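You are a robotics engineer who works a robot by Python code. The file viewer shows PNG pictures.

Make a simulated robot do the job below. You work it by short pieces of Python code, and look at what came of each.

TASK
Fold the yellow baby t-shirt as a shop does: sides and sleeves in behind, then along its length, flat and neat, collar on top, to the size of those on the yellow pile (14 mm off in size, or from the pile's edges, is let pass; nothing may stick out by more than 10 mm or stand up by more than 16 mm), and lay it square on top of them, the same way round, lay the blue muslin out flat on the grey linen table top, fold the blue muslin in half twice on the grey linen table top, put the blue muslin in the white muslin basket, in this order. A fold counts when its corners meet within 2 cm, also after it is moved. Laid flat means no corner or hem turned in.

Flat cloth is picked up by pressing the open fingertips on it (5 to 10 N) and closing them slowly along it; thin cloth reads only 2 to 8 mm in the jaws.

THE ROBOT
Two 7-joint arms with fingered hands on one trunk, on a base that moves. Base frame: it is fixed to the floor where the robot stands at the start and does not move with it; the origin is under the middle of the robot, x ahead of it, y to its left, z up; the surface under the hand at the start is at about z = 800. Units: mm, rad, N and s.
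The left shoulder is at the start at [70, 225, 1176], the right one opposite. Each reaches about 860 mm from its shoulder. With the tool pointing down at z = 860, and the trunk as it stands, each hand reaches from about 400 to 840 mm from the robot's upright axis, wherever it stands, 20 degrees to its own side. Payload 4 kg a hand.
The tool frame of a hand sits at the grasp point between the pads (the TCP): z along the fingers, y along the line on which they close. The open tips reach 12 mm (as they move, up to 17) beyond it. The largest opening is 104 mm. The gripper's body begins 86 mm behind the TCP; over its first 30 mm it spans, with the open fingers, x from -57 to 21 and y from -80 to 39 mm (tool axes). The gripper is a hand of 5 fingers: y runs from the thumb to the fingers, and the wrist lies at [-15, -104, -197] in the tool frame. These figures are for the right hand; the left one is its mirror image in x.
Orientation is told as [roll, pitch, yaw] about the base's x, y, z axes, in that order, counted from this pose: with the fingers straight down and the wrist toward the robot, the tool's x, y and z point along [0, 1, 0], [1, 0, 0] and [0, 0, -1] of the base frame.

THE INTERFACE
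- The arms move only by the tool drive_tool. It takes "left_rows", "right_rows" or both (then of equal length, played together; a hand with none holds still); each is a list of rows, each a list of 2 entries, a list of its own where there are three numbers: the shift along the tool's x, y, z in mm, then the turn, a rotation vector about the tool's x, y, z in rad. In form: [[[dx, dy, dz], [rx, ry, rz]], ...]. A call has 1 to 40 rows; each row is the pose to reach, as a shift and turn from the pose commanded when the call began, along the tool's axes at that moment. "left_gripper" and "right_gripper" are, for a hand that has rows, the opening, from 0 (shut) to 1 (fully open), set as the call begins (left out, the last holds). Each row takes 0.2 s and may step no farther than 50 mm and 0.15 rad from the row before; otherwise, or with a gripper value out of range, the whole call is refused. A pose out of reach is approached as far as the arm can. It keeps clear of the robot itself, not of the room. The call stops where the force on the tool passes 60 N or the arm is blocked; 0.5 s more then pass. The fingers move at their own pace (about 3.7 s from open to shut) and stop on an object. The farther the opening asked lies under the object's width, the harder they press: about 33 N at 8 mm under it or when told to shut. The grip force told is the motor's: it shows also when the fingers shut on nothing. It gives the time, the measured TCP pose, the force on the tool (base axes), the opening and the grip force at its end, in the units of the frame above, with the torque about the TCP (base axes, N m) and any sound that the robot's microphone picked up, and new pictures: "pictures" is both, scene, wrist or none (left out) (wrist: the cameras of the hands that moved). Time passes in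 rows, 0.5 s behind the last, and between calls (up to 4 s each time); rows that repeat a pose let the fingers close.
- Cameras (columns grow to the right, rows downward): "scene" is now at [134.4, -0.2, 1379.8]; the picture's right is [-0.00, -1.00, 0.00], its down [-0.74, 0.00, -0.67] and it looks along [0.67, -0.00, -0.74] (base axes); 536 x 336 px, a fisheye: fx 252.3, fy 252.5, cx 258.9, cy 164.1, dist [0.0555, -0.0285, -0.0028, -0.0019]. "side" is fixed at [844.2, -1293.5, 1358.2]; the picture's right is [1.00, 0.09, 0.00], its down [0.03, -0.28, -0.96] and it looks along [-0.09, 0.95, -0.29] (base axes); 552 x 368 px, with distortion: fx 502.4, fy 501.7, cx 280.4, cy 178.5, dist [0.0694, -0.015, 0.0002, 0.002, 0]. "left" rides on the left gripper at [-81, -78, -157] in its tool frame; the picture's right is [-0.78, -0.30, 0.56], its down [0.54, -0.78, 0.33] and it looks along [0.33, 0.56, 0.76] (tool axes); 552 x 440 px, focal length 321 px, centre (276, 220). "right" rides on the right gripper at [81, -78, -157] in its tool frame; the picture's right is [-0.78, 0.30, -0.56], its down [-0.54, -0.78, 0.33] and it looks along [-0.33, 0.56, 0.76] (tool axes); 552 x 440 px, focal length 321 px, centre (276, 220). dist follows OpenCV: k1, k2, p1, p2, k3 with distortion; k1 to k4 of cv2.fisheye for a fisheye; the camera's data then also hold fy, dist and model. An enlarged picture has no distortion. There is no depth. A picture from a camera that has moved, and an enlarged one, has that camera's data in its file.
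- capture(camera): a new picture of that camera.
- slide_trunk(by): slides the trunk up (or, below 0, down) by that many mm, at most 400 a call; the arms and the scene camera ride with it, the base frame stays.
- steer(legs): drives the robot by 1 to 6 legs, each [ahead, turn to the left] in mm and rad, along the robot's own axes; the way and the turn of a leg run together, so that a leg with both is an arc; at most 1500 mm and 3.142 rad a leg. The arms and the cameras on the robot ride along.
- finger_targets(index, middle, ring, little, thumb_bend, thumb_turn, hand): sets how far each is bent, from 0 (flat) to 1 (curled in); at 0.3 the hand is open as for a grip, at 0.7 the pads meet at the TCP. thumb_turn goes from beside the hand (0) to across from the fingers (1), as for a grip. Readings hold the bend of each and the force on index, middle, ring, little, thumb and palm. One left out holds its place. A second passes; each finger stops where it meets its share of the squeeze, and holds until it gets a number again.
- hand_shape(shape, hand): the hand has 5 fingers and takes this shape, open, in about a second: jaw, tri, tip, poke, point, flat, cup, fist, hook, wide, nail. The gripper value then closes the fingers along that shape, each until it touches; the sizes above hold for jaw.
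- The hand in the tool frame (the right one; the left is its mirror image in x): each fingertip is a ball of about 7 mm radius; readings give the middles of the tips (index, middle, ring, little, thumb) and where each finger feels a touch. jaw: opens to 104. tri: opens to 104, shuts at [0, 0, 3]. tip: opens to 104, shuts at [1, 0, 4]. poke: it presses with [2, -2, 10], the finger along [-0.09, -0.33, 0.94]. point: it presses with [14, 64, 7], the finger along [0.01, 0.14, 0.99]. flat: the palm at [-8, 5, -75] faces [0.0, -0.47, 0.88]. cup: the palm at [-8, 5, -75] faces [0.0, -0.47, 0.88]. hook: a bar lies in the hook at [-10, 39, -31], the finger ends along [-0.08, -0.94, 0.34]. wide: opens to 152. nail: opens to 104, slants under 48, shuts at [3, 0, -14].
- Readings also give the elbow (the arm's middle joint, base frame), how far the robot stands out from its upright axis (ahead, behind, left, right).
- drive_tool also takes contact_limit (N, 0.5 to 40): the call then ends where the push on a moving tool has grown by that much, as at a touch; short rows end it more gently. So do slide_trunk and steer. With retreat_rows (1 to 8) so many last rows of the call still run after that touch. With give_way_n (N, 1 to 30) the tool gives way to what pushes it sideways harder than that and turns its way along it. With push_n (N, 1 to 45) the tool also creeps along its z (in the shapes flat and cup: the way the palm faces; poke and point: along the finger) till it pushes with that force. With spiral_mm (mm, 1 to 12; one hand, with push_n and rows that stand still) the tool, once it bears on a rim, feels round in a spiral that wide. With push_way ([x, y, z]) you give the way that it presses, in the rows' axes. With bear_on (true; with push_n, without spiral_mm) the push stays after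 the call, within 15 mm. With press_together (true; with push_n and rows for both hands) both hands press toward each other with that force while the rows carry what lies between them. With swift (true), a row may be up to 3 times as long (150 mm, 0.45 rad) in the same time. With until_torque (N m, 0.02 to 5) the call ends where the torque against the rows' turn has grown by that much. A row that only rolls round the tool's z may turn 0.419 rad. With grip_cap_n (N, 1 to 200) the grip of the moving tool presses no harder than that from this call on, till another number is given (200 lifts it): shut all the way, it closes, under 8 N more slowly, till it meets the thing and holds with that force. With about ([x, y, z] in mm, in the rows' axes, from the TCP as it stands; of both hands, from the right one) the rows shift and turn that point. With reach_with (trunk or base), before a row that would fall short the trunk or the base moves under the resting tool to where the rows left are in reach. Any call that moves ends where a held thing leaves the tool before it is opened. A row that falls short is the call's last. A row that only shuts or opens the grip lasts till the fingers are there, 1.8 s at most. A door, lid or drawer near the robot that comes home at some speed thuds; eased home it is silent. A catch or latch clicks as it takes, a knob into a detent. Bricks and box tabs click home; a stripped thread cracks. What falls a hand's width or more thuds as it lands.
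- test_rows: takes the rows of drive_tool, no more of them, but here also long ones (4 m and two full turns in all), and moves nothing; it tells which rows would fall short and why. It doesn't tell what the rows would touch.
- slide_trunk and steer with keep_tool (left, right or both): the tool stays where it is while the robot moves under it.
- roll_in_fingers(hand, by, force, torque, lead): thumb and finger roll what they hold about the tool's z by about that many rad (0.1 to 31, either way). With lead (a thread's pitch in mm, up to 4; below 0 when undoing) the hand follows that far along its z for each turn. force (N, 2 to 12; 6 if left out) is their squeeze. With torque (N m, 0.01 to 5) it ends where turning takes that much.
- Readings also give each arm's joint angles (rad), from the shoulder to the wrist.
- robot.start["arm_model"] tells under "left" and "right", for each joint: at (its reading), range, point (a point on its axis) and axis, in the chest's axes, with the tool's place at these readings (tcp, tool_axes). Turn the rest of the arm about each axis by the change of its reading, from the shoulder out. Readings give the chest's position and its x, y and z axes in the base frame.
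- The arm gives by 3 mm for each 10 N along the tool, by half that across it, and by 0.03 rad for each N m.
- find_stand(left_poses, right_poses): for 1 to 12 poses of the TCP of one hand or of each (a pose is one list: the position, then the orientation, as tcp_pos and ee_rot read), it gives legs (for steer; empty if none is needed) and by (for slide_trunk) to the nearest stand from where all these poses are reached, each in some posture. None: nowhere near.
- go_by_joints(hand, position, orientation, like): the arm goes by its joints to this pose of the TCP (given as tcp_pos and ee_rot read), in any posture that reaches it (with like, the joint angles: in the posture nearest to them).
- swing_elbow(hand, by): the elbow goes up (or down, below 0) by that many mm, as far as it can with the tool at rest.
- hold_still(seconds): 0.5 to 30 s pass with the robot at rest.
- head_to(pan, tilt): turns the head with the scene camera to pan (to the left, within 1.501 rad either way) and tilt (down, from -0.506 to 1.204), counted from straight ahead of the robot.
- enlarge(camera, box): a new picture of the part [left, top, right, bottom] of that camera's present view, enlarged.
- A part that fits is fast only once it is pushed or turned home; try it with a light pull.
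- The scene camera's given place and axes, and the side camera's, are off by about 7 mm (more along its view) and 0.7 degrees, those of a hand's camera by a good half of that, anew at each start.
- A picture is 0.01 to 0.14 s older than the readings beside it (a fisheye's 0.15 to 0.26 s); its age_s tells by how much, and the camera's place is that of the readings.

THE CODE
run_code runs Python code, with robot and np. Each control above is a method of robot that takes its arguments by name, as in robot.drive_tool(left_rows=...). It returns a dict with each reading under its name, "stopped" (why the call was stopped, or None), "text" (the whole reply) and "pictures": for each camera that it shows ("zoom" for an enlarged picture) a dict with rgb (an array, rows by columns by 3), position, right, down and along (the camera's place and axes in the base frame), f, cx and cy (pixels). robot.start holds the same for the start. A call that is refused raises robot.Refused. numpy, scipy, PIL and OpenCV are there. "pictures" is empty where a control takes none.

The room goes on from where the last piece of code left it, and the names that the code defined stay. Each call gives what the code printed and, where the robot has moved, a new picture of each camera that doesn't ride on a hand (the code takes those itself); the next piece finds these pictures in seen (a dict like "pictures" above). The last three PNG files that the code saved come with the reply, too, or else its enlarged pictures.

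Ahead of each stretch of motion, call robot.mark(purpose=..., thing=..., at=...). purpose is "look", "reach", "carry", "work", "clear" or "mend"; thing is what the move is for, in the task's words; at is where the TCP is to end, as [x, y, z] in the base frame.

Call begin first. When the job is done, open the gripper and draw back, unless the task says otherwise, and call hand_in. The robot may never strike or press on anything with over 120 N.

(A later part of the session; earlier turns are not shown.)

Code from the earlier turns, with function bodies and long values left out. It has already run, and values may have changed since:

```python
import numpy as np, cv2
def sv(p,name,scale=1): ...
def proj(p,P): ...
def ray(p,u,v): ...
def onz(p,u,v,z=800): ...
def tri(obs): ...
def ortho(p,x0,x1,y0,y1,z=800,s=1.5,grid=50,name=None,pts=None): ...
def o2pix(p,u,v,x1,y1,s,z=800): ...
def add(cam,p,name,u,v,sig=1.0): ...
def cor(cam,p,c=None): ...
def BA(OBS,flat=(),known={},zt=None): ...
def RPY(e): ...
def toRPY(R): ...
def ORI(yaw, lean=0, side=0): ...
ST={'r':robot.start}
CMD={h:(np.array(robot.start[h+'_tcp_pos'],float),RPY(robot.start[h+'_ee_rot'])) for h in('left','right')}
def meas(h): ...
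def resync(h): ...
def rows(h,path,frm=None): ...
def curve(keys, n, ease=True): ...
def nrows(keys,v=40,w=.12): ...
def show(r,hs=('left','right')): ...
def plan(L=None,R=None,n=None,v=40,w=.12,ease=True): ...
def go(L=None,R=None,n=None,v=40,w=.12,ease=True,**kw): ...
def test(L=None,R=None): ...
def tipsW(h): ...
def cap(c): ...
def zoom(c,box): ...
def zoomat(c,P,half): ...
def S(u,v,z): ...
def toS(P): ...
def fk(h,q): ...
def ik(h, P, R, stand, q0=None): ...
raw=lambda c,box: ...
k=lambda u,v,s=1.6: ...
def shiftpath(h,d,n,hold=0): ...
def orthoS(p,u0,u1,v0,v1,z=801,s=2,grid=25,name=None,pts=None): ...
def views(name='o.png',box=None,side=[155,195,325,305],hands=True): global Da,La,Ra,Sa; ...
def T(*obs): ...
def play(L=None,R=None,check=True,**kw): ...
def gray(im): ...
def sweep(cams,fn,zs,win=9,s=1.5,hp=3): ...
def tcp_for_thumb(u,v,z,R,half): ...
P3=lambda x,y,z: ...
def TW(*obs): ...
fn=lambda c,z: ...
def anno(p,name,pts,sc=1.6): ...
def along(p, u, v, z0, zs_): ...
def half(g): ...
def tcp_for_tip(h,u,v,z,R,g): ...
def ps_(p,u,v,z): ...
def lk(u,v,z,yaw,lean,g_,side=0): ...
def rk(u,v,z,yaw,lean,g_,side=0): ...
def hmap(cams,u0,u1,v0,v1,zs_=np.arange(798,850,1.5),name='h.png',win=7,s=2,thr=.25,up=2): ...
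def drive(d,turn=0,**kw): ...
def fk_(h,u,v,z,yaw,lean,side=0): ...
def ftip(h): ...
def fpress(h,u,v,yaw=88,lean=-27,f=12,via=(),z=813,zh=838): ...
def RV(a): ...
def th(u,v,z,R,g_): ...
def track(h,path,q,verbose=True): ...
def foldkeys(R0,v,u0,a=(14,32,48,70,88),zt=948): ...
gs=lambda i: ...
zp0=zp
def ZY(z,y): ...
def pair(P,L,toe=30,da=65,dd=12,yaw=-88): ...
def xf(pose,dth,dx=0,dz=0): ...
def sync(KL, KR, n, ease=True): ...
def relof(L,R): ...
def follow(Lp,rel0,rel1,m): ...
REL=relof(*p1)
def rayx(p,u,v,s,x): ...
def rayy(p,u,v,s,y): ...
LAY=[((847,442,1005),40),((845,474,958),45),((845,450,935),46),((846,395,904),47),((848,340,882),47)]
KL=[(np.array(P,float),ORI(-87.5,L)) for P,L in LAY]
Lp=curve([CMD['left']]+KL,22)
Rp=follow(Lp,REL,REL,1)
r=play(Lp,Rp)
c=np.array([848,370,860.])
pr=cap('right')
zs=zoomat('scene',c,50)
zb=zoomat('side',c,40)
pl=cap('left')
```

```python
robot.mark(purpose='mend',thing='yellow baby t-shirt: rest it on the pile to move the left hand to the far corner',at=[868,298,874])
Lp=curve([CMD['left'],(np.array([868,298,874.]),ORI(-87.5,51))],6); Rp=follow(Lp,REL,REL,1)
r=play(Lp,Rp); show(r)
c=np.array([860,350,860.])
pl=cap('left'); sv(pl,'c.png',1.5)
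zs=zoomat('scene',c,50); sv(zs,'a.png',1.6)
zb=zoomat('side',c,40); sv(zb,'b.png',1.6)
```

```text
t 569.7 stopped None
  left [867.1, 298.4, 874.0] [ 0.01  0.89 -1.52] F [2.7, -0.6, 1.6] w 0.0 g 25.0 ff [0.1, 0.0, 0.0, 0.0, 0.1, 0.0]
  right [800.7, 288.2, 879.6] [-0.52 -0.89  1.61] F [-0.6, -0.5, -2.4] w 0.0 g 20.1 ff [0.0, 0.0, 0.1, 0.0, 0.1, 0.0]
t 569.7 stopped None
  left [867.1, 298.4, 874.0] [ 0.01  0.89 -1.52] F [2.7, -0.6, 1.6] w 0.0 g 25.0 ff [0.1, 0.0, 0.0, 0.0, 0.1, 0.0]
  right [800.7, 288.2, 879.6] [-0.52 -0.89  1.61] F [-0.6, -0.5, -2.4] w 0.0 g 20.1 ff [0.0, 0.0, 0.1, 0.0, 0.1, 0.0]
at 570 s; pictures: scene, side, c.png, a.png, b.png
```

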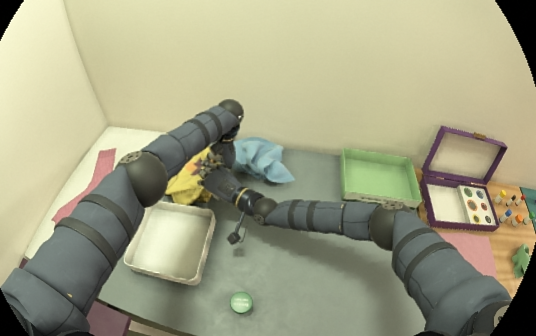

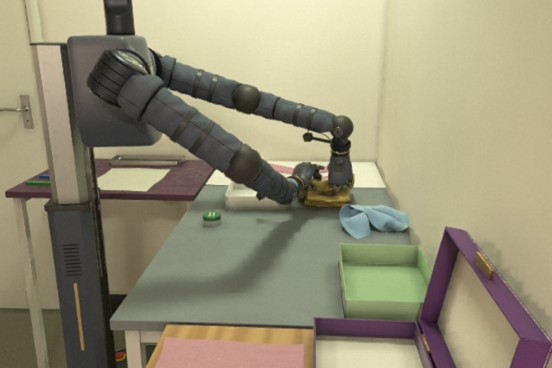

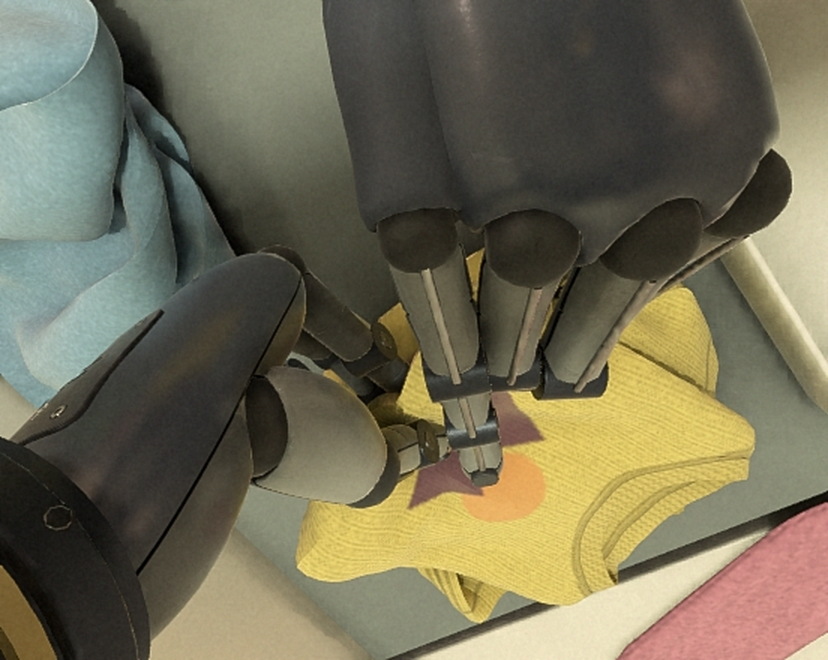

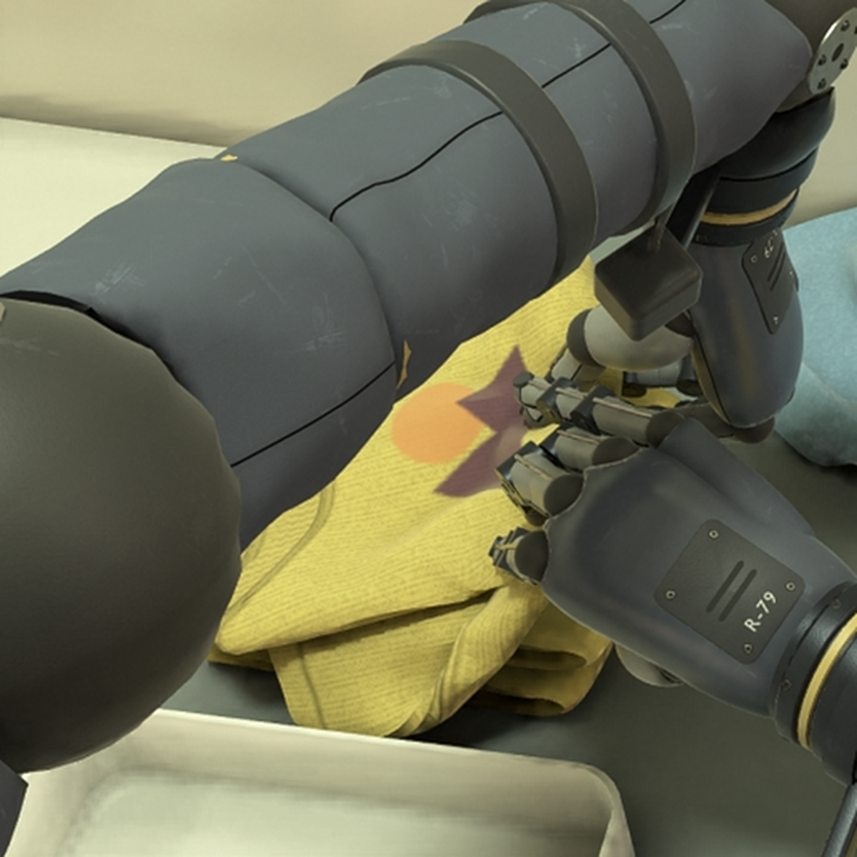

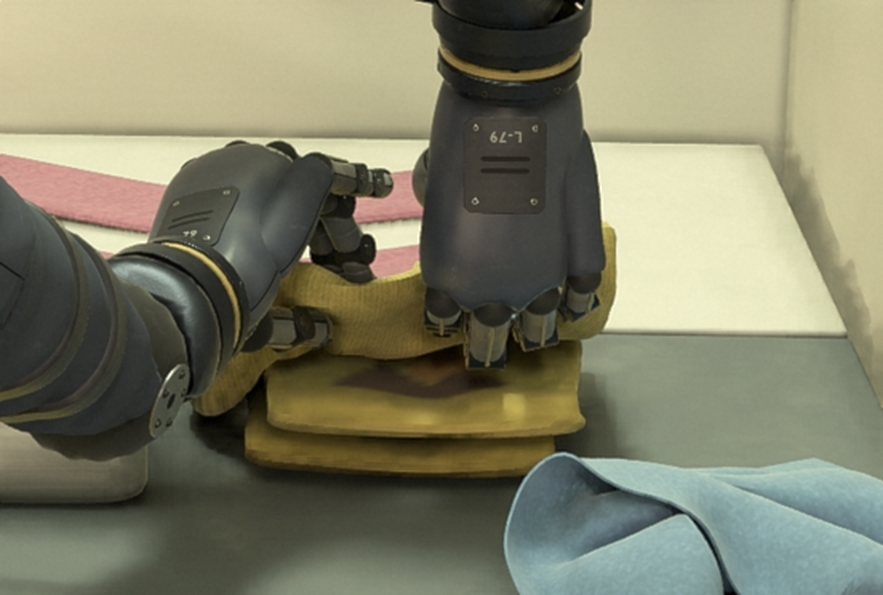

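```python
r=play(L=shiftpath('left',[2,-2,9],7),lg=0.45); show(r); print(tipsW('left').round())
pl=cap('left'); sv(pl,'c.png',1.5)
zs=zoomat('scene',c,50); sv(zs,'a.png',1.6)
zb=zoomat('side',c,40); sv(zb,'b.png',1.6)
```

```text
t 571.5 stopped None
  left [869.2, 296.7, 883.1] [ 0.01  0.89 -1.52] F [2.8, -0.7, 0.6] w 46.9 g 0.1 ff [0.1, 0.0, 0.0, 0.1, 0.1, 0.0]
t 571.5 stopped None
  left [869.2, 296.7, 883.1] [ 0.01  0.89 -1.52] F [2.8, -0.7, 0.6] w 46.9 g 0.1 ff [0.1, 0.0, 0.0, 0.1, 0.1, 0.0]
  right [800.6, 288.6, 879.5] [-0.52 -0.89  1.61] F [-0.7, -0.8, -2.3] w 0.0 g 20.1 ff [0.0, 0.1, 0.0, 0.0, 0.1, 0.0]
[[864. 280. 857.]
 [882. 281. 857.]
 [897. 278. 859.]
 [914. 268. 865.]
 [867. 319. 906.]]
at 572 s; pictures: scene, side, c.png, a.png, b.png
```

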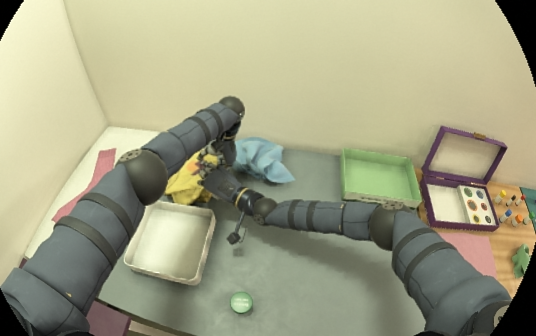

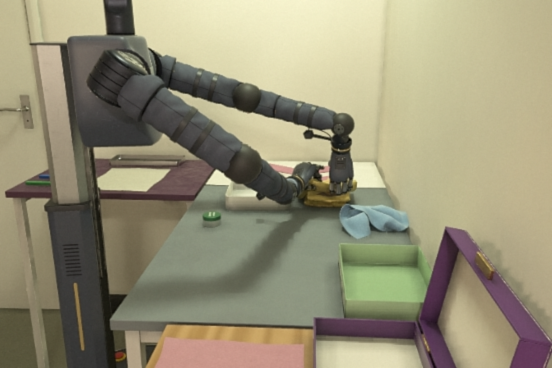

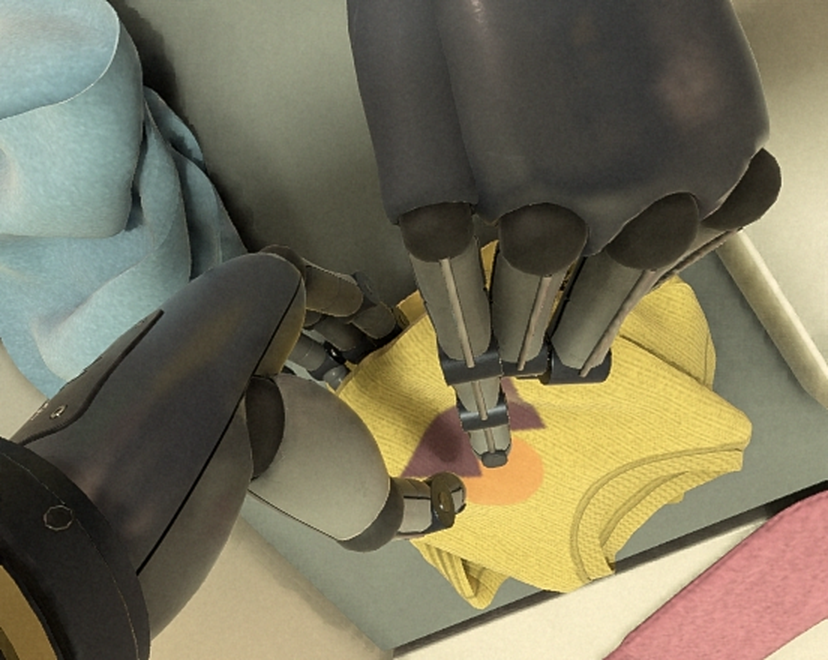

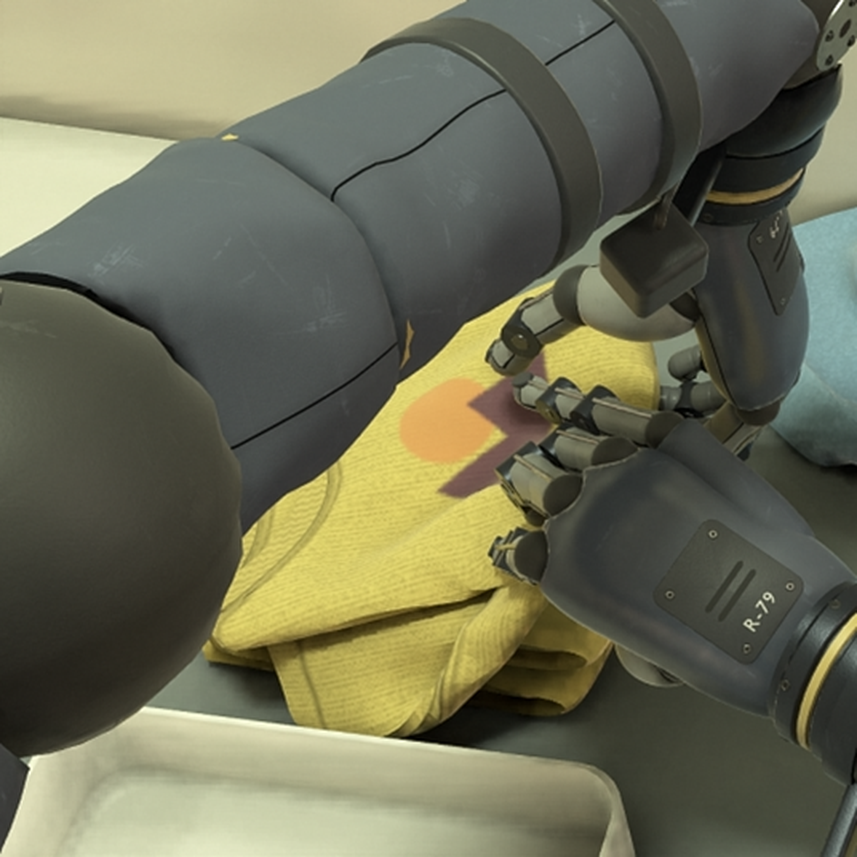

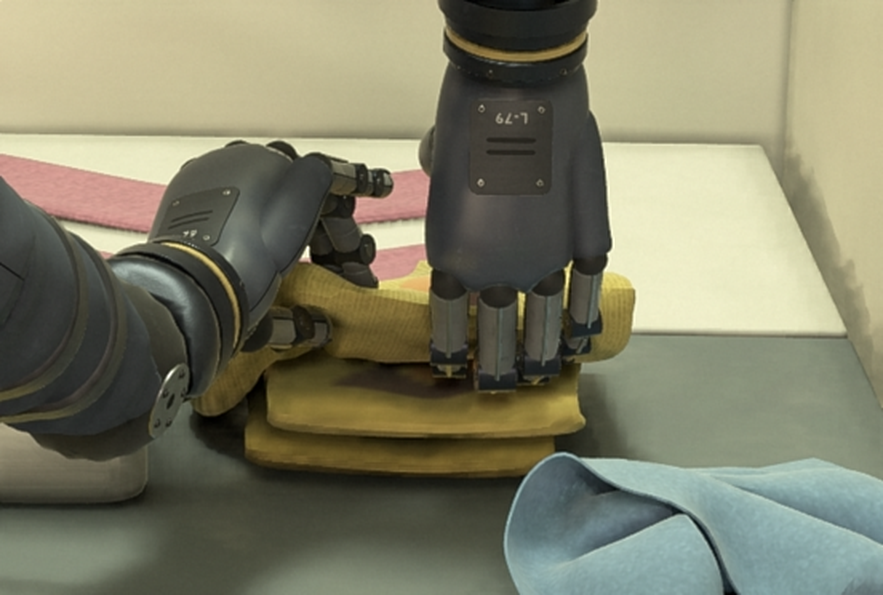

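```python
for uv in [(657,405),(655,360),(650,335),(555,283),(470,325)]:
    print(uv,[onz(zs,*k(*uv,1.6),z).round() for z in (860,872,884)])
for uv in [(400,335),(345,380),(335,395)]:
    print('L',uv,[onz(pl,*k(*uv,1.5),z).round() for z in (860,872,884)])
for uv in [(635,288),(630,345),(600,272),(420,292),(420,360)]:
    print('side',uv,[rayy(zb,*uv,1.6,y).round() for y in (280,300,320,340)])
```

```text
(657, 405) [array([891., 273., 860.]), array([881., 268., 872.]), array([871., 264., 884.])]
(655, 360) [array([915., 282., 860.]), array([905., 277., 872.]), array([894., 272., 884.])]
(650, 335) [array([929., 289., 860.]), array([918., 284., 872.]), array([907., 279., 884.])]
(555, 283) [array([949., 339., 860.]), array([938., 333., 872.]), array([927., 327., 884.])]
(470, 325) [array([917., 365., 860.]), array([907., 359., 872.]), array([896., 352., 884.])]
L (400, 335) [array([861., 269., 860.]), array([856., 266., 872.]), array([852., 263., 884.])]
L (345, 380) [array([897., 274., 860.]), array([890., 270., 872.]), array([883., 267., 884.])]
L (335, 395) [array([906., 277., 860.]), array([898., 274., 872.]), array([891., 270., 884.])]
side (635, 288) [array([943., 280., 888.]), array([945., 300., 882.]), array([946., 320., 876.]), array([947., 340., 871.])]
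side (630, 345) [array([943., 280., 862.]), array([944., 300., 856.]), array([945., 320., 850.]), array([946., 340., 843.])]
side (600, 272) [array([928., 280., 895.]), array([929., 300., 889.]), array([930., 320., 883.]), array([931., 340., 878.])]
side (420, 292) [array([850., 280., 884.]), array([850., 300., 878.]), array([850., 320., 872.]), array([851., 340., 866.])]
side (420, 360) [array([851., 280., 852.]), array([851., 300., 846.]), array([851., 320., 839.]), array([851., 340., 833.])]
at 572 s; pictures: none, as the robot has not moved
```

```python
robot.mark(purpose='mend',thing='yellow baby t-shirt: far corner of its fold',at=[915,308,873])
r=go(L=[(np.array([893,302,883.]),ORI(-82,52)),(np.array([914,313,881.]),ORI(-76,53))],n=6); show(r); print(tipsW('left').round())
pl=cap('left'); sv(pl,'c.png',1.5)
zs=zoomat('scene',c,50); sv(zs,'a.png',1.6)
zb=zoomat('side',c,40); sv(zb,'b.png',1.6)
```

```text
Traceback (most recent call last):
  File "code213", line 3, in <module>
    r=go(L=[(np.array([893,302,883.]),ORI(-82,52)),(np.array([914,313,881.]),ORI(-76,53))],n=6); show(r); print(tipsW('left').round())
  File "code6", line 57, in go
    def go(L=None,R=None,n=None,v=40,w=.12,ease=True,**kw): return play(**plan(L,R,n,v,w,ease),**kw)
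                                                                   ~~~~^^^^^^^^^^^^^^^^^^^^^^^^^^^^^
  File "code36", line 11, in play
    if 'every row' not in t['text']: raise RuntimeError(t['text'])
                                     ^^^^^^^^^^^^^^^^^^^^^^^^^^^^^
RuntimeError: left hand would fall short: row 2, 3, 4, 5, 6 (row 2: the arm is stretched; short by 9.0 mm and 0.035 rad; no clear posture reaches the last pose from here; it does with the base 100.0 mm ahead and 0.0 to the left and the trunk moved by -150.0; with reach_with the robot looks for a place from which the rows are in reach)
left fingertips at the last pose, as now bent (base frame): [[911.0, 297.0, 854.0], [928.0, 302.0, 855.0], [944.0, 302.0, 857.0], [962.0, 295.0, 862.0], [908.0, 335.0, 905.0]]
at 572 s; pictures: scene, side
```

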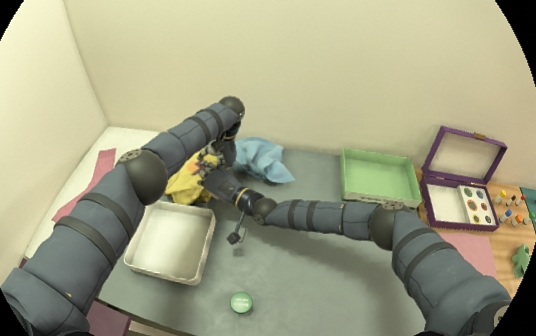

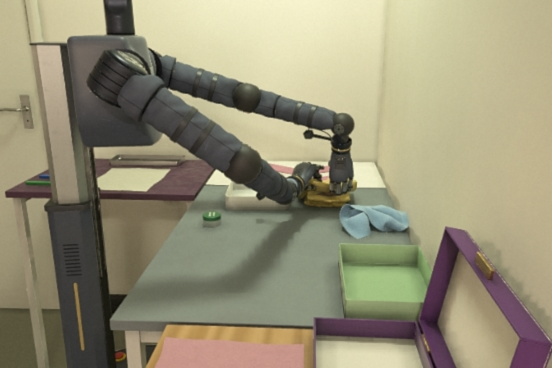

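```python
def pair2(P,L,yaw=-87.5,span=126,toe=30):
    # P: middle between the two clamps
    Rl=ORI(yaw,L); a,n,d=Rl[:,0],-Rl[:,1],Rl[:,2]; t=np.radians(toe); P=np.array(P,float)
    return (P+span/2*a,Rl),(P-span/2*a,ZY(np.cos(t)*d+np.sin(t)*a,n))
seq=[((np.array([914,313,881.]),ORI(-76,53)),CMD['right'])]+[pair2(P,L) for P,L in [((850,330,950),45),((847,400,1020),40),((845,460,965),45),((845,440,940),46),((846,385,904),47),((848,290,868),50),((848,240,885),50)]]
for dth,dx,dz in ((0,45,0),(0,45,-50),(0,55,-30),(-3,50,-30),(0,30,-80)):
    t=robot.test_rows(left_rows=rows('left',[xf(s[0],dth,dx,dz) for s in seq]),right_rows=rows('right',[xf(s[1],dth,dx,dz) for s in seq]))
    print(dth,dx,dz,[l[:150] for l in t['text'].split('\n') if 'fingertips' not in l])
print(ST['r']['left_elbow'],ST['r']['right_elbow'],ST['r']['stands out'])
```

```text
0 45 0 ['left hand would fall short: row 1 (row 1: the arm is stretched; short by 4.0 mm and 0.122 rad; another posture of the arm reaches the last pose; with ']
0 45 -50 ['every row is in reach']
0 55 -30 ['every row is in reach']
-3 50 -30 ['every row is in reach']
0 30 -80 ['left hand would fall short: row 1 (row 1: joint 4 at its end (1 is at the shoulder); short by 30.0 mm and 0.07 rad; another posture of the arm reaches']
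[590.0, 273.0, 1157.0] [647.0, -179.0, 1063.0] [710.0, 270.0, 310.0, 340.0]
at 572 s; pictures: scene, side
```

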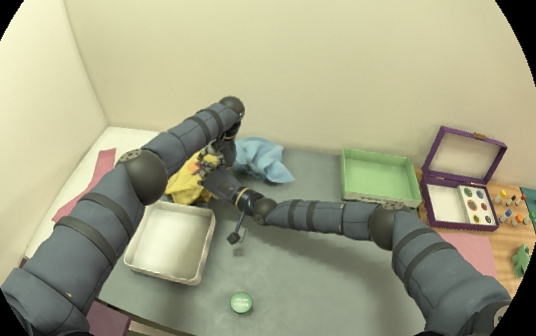

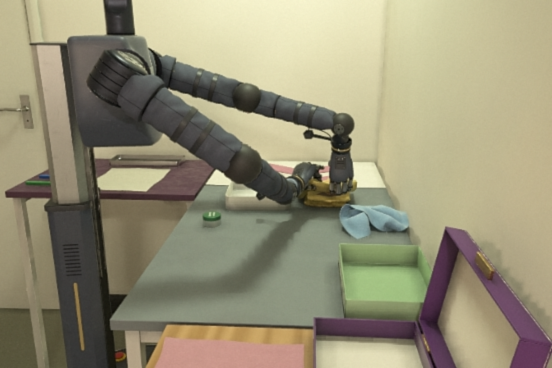

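```python
t=robot.test_rows(left_rows=rows('left',[xf(s[0],0,54,0) for s in seq]),right_rows=rows('right',[xf(s[1],0,54,0) for s in seq]))
ok='every row' in t['text']; print(ok)
r=drive(54,0,keep_tool='both'); show(r)
if not ok:
    r=robot.slide_trunk(by=-30,keep_tool='both'); ST['r']=r
    for h in ('left','right'): CMD[h]=meas(h)
    show(r)
r=go(L=[(np.array([893,302,883.]),ORI(-82,52)),(np.array([914,313,881.]),ORI(-76,53))],n=6); show(r); print(tipsW('left').round())
pl=cap('left'); sv(pl,'c.png',1.5)
zs=zoomat('scene',c,50); sv(zs,'a.png',1.6)
zb=zoomat('side',c,40); sv(zb,'b.png',1.6)
```

```text
True
base [313.1, 14.3, 0.233] None
t 573.4 stopped None
  left [868.7, 296.3, 883.4] [ 0.01  0.89 -1.52] F [3.8, -2.0, 1.2] w 46.9 g 0.0 ff [0.0, 0.0, 0.1, 0.1, 0.1, 0.0]
  right [800.3, 288.3, 880.5] [-0.52 -0.89  1.61] F [-0.2, -1.0, -1.7] w 0.0 g 19.9 ff [0.1, 0.0, 0.0, 0.1, 0.0, 0.0]
Traceback (most recent call last):
  File "code215", line 9, in <module>
    r=go(L=[(np.array([893,302,883.]),ORI(-82,52)),(np.array([914,313,881.]),ORI(-76,53))],n=6); show(r); print(tipsW('left').round())
  File "code6", line 57, in go
    def go(L=None,R=None,n=None,v=40,w=.12,ease=True,**kw): return play(**plan(L,R,n,v,w,ease),**kw)
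                                                                   ~~~~^^^^^^^^^^^^^^^^^^^^^^^^^^^^^
  File "code36", line 11, in play
    if 'every row' not in t['text']: raise RuntimeError(t['text'])
                                     ^^^^^^^^^^^^^^^^^^^^^^^^^^^^^
RuntimeError: left hand would fall short: row 6 (row 6: the arm is stretched; short by 4.0 mm and 0.017 rad; the last pose is in reach with the trunk moved by -50.0 mm; with reach_with the robot looks for a place from which the rows are in reach)
left fingertips at the last pose, as now bent (base frame): [[912.0, 297.0, 854.0], [929.0, 301.0, 854.0], [945.0, 301.0, 856.0], [963.0, 295.0, 862.0], [909.0, 334.0, 904.0]]
at 573 s; pictures: scene, side
```

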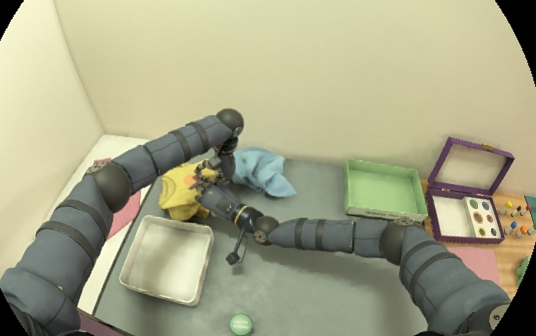

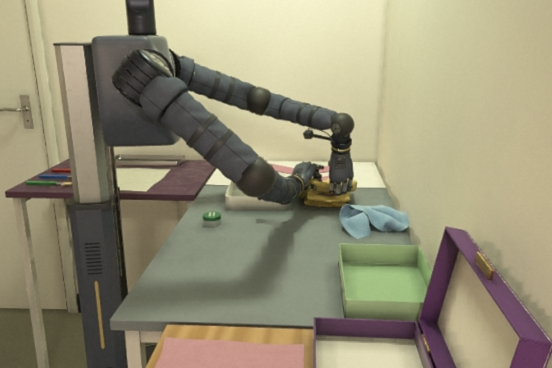

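```python
r=go(L=[(np.array([893,302,883.]),ORI(-84,52,1)),(np.array([914,313,881.]),ORI(-80,53,2))],n=6); show(r); print(tipsW('left').round())
pl=cap('left'); sv(pl,'c.png',1.5)
zs=zoomat('scene',c,50); sv(zs,'a.png',1.6)
zb=zoomat('side',c,40); sv(zb,'b.png',1.6)
```

```text
t 574.9 stopped None
  left [914.4, 313.1, 880.1] [ 0.06  0.92 -1.35] F [1.7, -1.6, 1.0] w 46.9 g 0.0 ff [0.1, 0.0, 0.0, 0.0, 0.0, 0.0]
t 574.9 stopped None
  left [914.4, 313.1, 880.1] [ 0.06  0.92 -1.35] F [1.7, -1.6, 1.0] w 46.9 g 0.0 ff [0.1, 0.0, 0.0, 0.0, 0.0, 0.0]
  right [801.1, 288.3, 880.2] [-0.52 -0.89  1.61] F [0.2, -0.8, -1.3] w 0.0 g 20.2 ff [0.1, 0.1, 0.0, 0.0, 0.0, 0.1]
[[912. 297. 853.]
 [929. 301. 854.]
 [945. 300. 856.]
 [963. 291. 863.]
 [909. 334. 904.]]
at 575 s; pictures: scene, side, c.png, a.png, b.png
```

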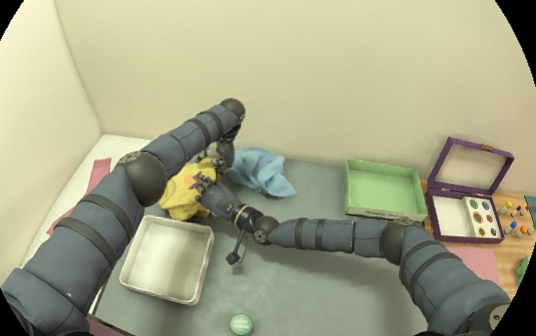

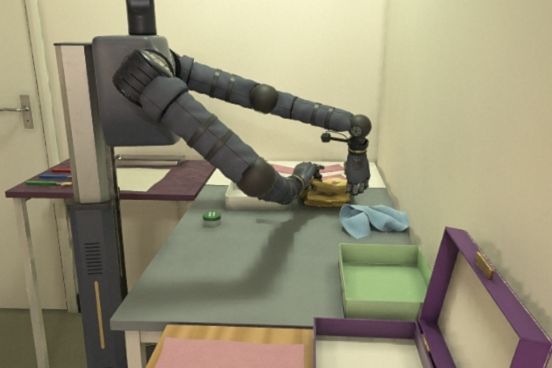

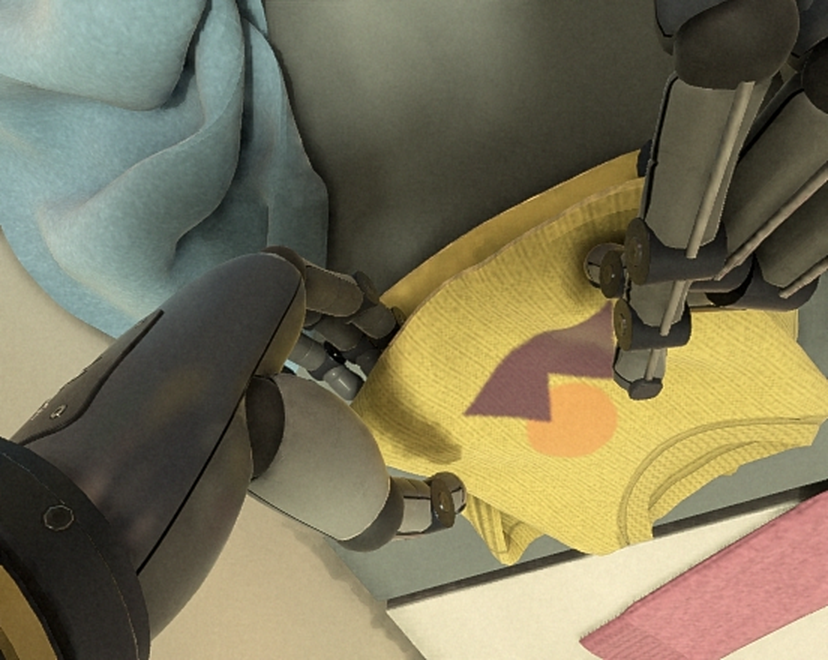

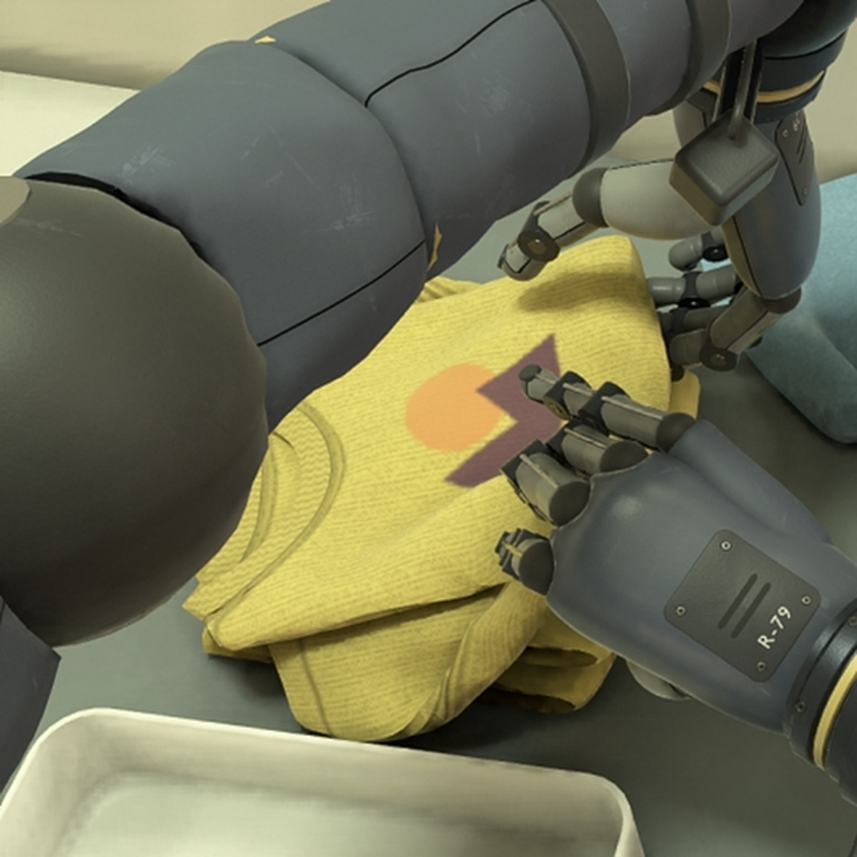

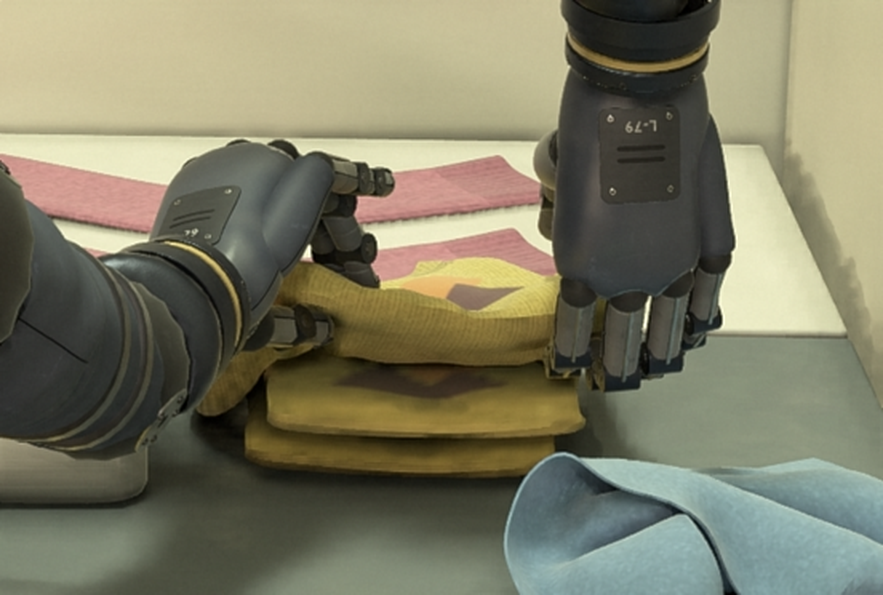

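```python
print('corner',TW((zs,628,237,1.6),(pl,356,407,1.5)))
print('print tip far',TW((zs,553,334,1.6),(pl,464,414,1.5)))
for uv in [(655,300),(668,350),(670,400)]:
    print(uv,[onz(zs,*k(*uv,1.6),z).round() for z in (872,880,888)])
for uv in [(375,365),(400,325),(440,285)]:
    print('L',uv,[onz(pl,*k(*uv,1.5),z).round() for z in (872,880,888)])
print('far side edge',[onz(zs,*k(*uv,1.6),875).round() for uv in [(590,243),(520,277),(470,290),(425,303)]])
```

```text
corner (array([919.5, 289.3, 909.2]), array([5.2, 5.2]))
print tip far (array([896.6, 322.4, 874.2]), array([0.7, 0.7]))
(655, 300) [array([924., 289., 872.]), array([918., 286., 880.]), array([911., 283., 888.])]
(668, 350) [array([900., 275., 872.]), array([894., 272., 880.]), array([888., 269., 888.])]
(670, 400) [array([876., 266., 872.]), array([870., 263., 880.]), array([864., 260., 888.])]
L (375, 365) [array([921., 288., 872.]), array([917., 284., 880.]), array([913., 281., 888.])]
L (400, 325) [array([902., 276., 872.]), array([899., 273., 880.]), array([896., 270., 888.])]
L (440, 285) [array([880., 268., 872.]), array([878., 266., 880.]), array([876., 263., 888.])]
far side edge [array([945., 325., 875.]), array([921., 346., 875.]), array([910., 363., 875.]), array([899., 377., 875.])]
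at 575 s; pictures: none, as the robot has not moved
```

```python
tgt=(np.array([919,316,876.]),ORI(-80,53,4))
path=curve([CMD['left'],tgt],6,ease=False); path+=[path[-1]]*5
r=play(L=path,lg=0,grip_cap_n=20); show(r); print(tipsW('left').round())
pl=cap('left'); sv(pl,'c.png',1.5)
zs=zoomat('scene',c,50); sv(zs,'a.png',1.6)
zb=zoomat('side',c,40); sv(zb,'b.png',1.6)
```

```text
t 577.5 stopped None
  left [919.5, 315.8, 875.5] [ 0.11  0.92 -1.31] F [2.3, -2.0, 1.2] w 0.0 g 20.4 ff [0.0, 0.1, 0.0, 0.0, 0.0, 0.0]
t 577.5 stopped None
  left [919.5, 315.8, 875.5] [ 0.11  0.92 -1.31] F [2.3, -2.0, 1.2] w 0.0 g 20.4 ff [0.0, 0.1, 0.0, 0.0, 0.0, 0.0]
  right [801.1, 288.5, 880.2] [-0.52 -0.89  1.61] F [0.0, -0.7, -1.5] w 0.0 g 20.1 ff [0.1, 0.0, 0.0, 0.1, 0.0, 0.1]
[[907. 315. 870.]
 [931. 317. 865.]
 [946. 322. 876.]
 [963. 312. 884.]
 [919. 325. 882.]]
at 578 s; pictures: scene, side, c.png, a.png, b.png
```

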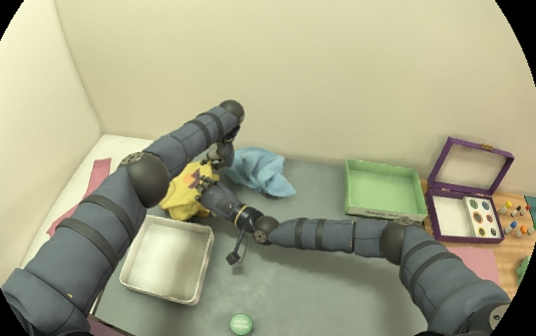

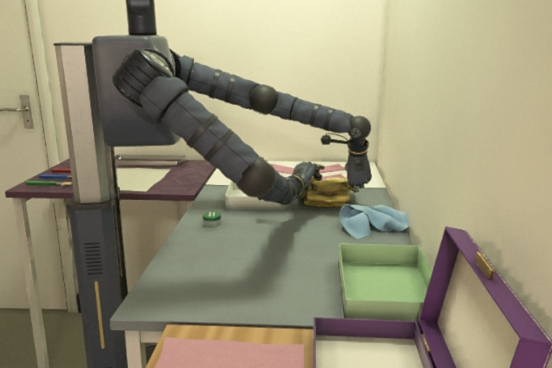

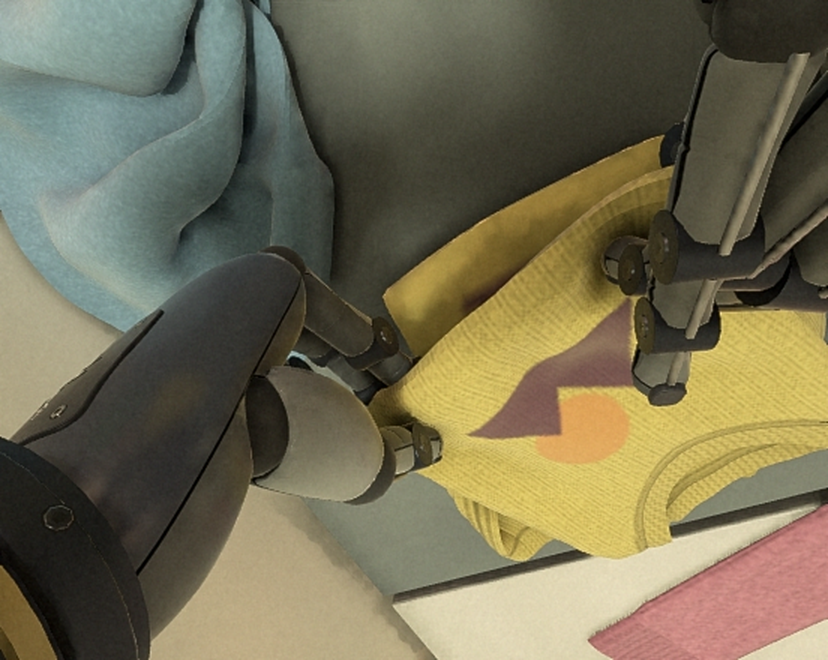

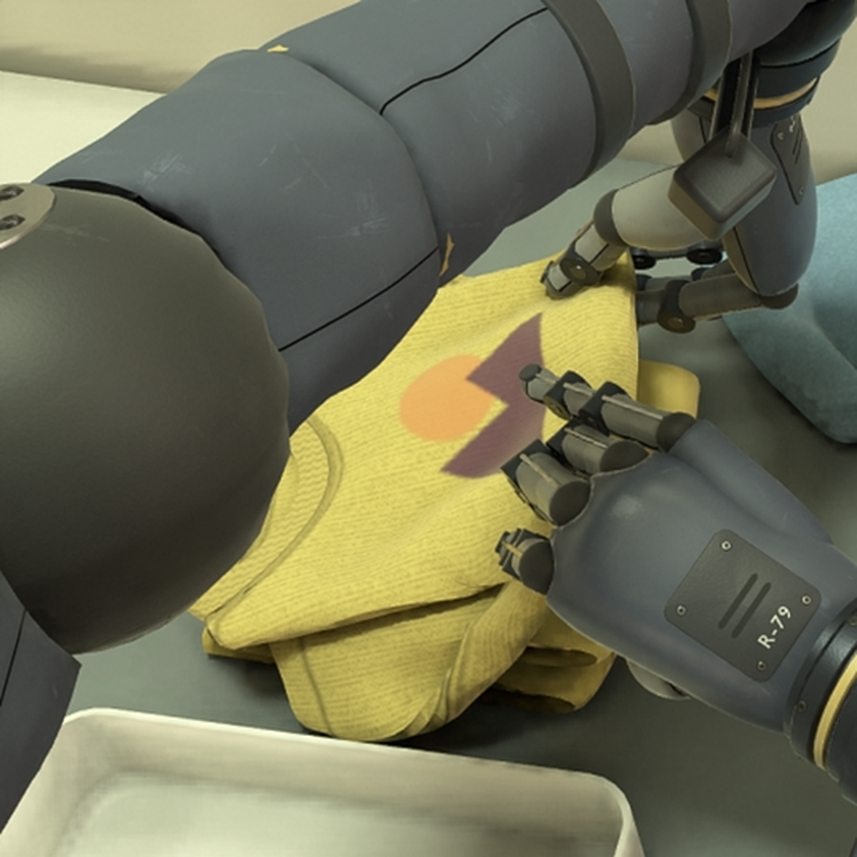

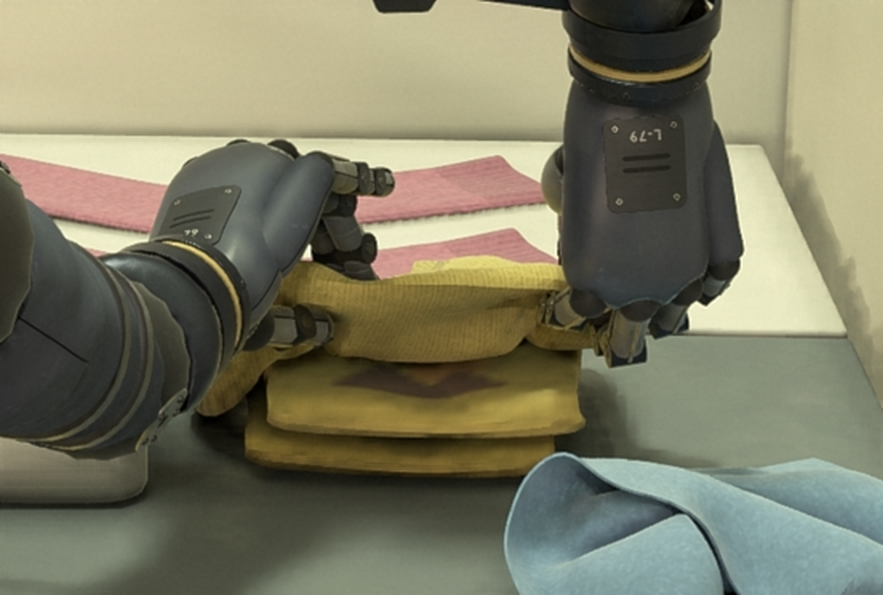

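```python
robot.mark(purpose='carry',thing='yellow baby t-shirt: lay it square on the yellow pile',at=[848,290,868])
def pair2(P,L,yaw=-87.5,span=125,toe=30,dd=0):
    Rl=ORI(yaw,L); a,n,d=Rl[:,0],-Rl[:,1],Rl[:,2]; t=np.radians(toe); P=np.array(P,float)
    return (P+span/2*a+dd/2*d,ORI(yaw-3,L,2)),(P-span/2*a-dd/2*d,ZY(np.cos(t)*d+np.sin(t)*a,n))
ks=[pair2((857,325,935),44,-83,123),pair2((852,375,995),36,-87,125),pair2((849,415,1020),32,-87.5,126)]
pl_=sync([q_[0] for q_ in ks],[q_[1] for q_ in ks],12)
print([round(float(np.linalg.norm(a[0]-b[0]))) for a,b in zip(pl_['L'],pl_['R'])])
r=play(**pl_); show(r)
c=np.array([850,415,950.])
pr=cap('right'); sv(pr,'c.png',1.5); pl=cap('left'); sv(pl,'a.png',1.5)
zs=zoomat('scene',c,50)
zb=zoomat('side',c,45); sv(zb,'b.png',1.6)
```

```text
[122, 122, 122, 123, 123, 124, 124, 125, 125, 126, 126, 126]
t 581.5 stopped None
  left [912.6, 417.8, 1019.1] [ 0.04  0.56 -1.56] F [1.1, -2.0, 0.3] w 0.0 g 20.4 ff [0.1, 0.0, 0.1, 0.0, 0.0, 0.0]
  right [787.3, 412.8, 1019.5] [-0.53 -0.56  1.62] F [0.6, -0.1, -1.3] w 0.0 g 20.3 ff [0.0, 0.0, 0.1, 0.0, 0.1, 0.1]
t 581.5 stopped None
  left [912.6, 417.8, 1019.1] [ 0.04  0.56 -1.56] F [1.1, -2.0, 0.3] w 0.0 g 20.4 ff [0.1, 0.0, 0.1, 0.0, 0.0, 0.0]
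  right [787.3, 412.8, 1019.5] [-0.53 -0.56  1.62] F [0.6, -0.1, -1.3] w 0.0 g 20.3 ff [0.0, 0.0, 0.1, 0.0, 0.1, 0.1]
at 583 s; pictures: scene, side, c.png, a.png, b.png
```

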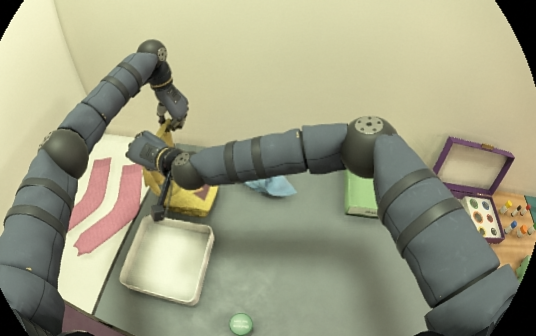

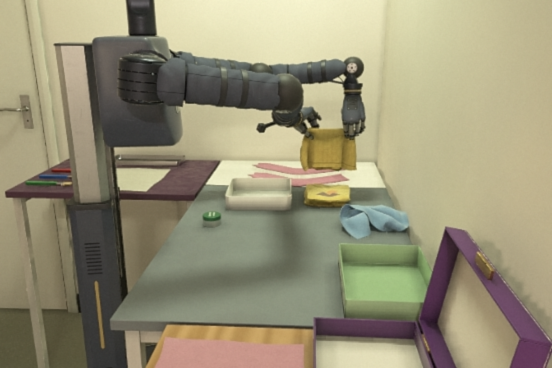

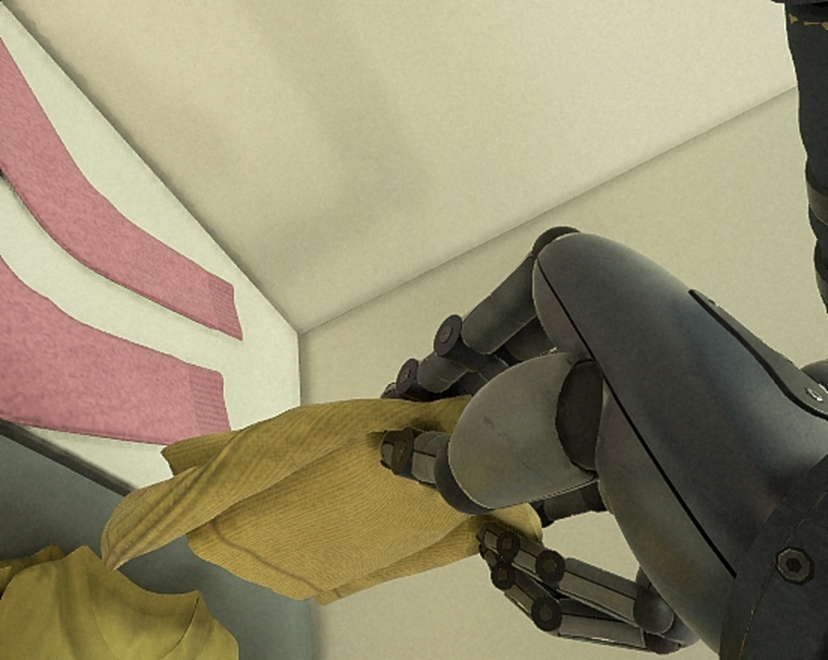

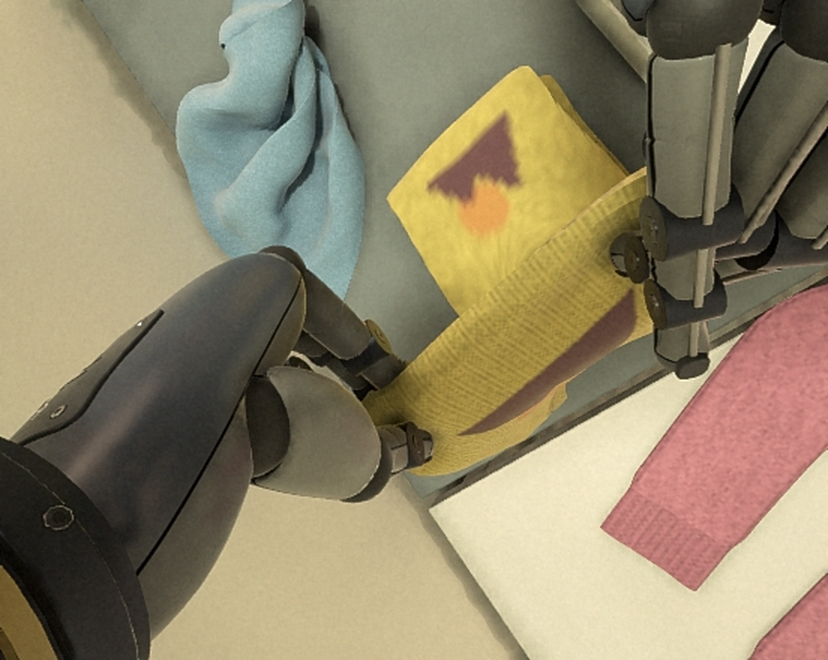

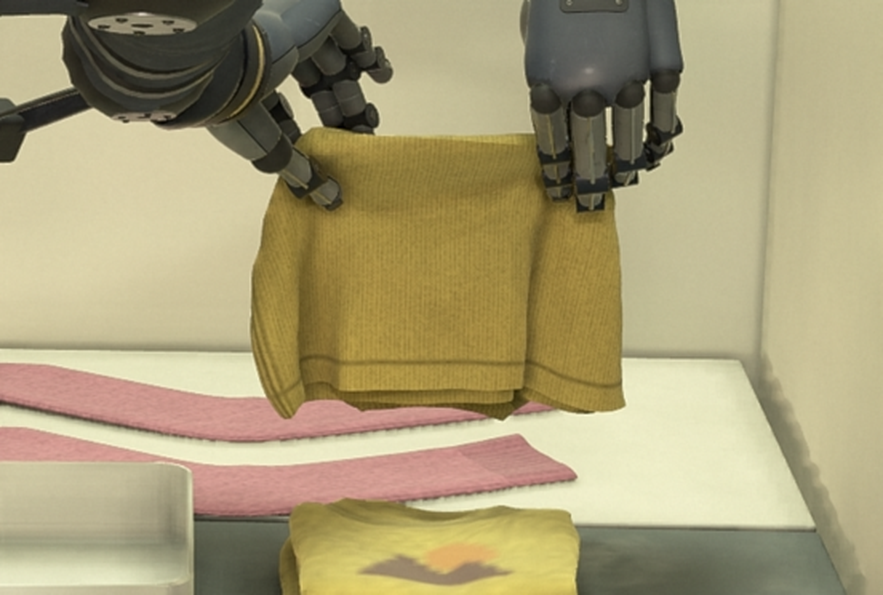

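```python
print('hem -x corner',TW((pr,108,568,1.5),(zb,288,417,1.6)))
print('hem spine +x',TW((pr,300,598,1.5),(zb,524,388,1.6)))
print('hem far',TW((pr,322,604,1.5),(zb,624,405,1.6)))
print('hem line -x',TW((pr,210,527,1.5),(zb,302,360,1.6)))
print('widest near',[rayy(zb,251,290,1.6,y).round() for y in (390,420)])
print('fold near',[rayy(zb,305,132,1.6,y).round() for y in (390,420)])
for x in (770,780,790,805): X=rayx(pr,163,450,1.5,x); print(X.round(),(proj(zb,X)*1.6).round())
print('collar tip',[rayy(zb,503,420,1.6,y).round() for y in (420,450)])
sv(zs,'a.png',1.6); sv(zoom('right',[40,230,300,430]),'b.png',1.6)
```

```text
hem -x corner (array([772.9, 393.5, 888.5]), array([1.3, 1.3]))
hem spine +x (array([894.7, 414.5, 899.5]), array([2., 2.]))
hem far (array([947.7, 431.5, 885. ]), array([4.1, 4.1]))
hem line -x (array([781.7, 399.1, 922. ]), array([5.5, 5.5]))
widest near [array([752., 390., 957.]), array([750., 420., 949.])]
fold near [array([ 778.,  390., 1041.]), array([ 777.,  420., 1035.])]
[770. 439. 907.] [289. 359.]
[780. 451. 896.] [308. 375.]
[790. 463. 884.] [326. 391.]
[805. 480. 866.] [354. 414.]
collar tip [array([885., 420., 882.]), array([886., 450., 874.])]
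at 583 s; pictures: a.png, b.png
```

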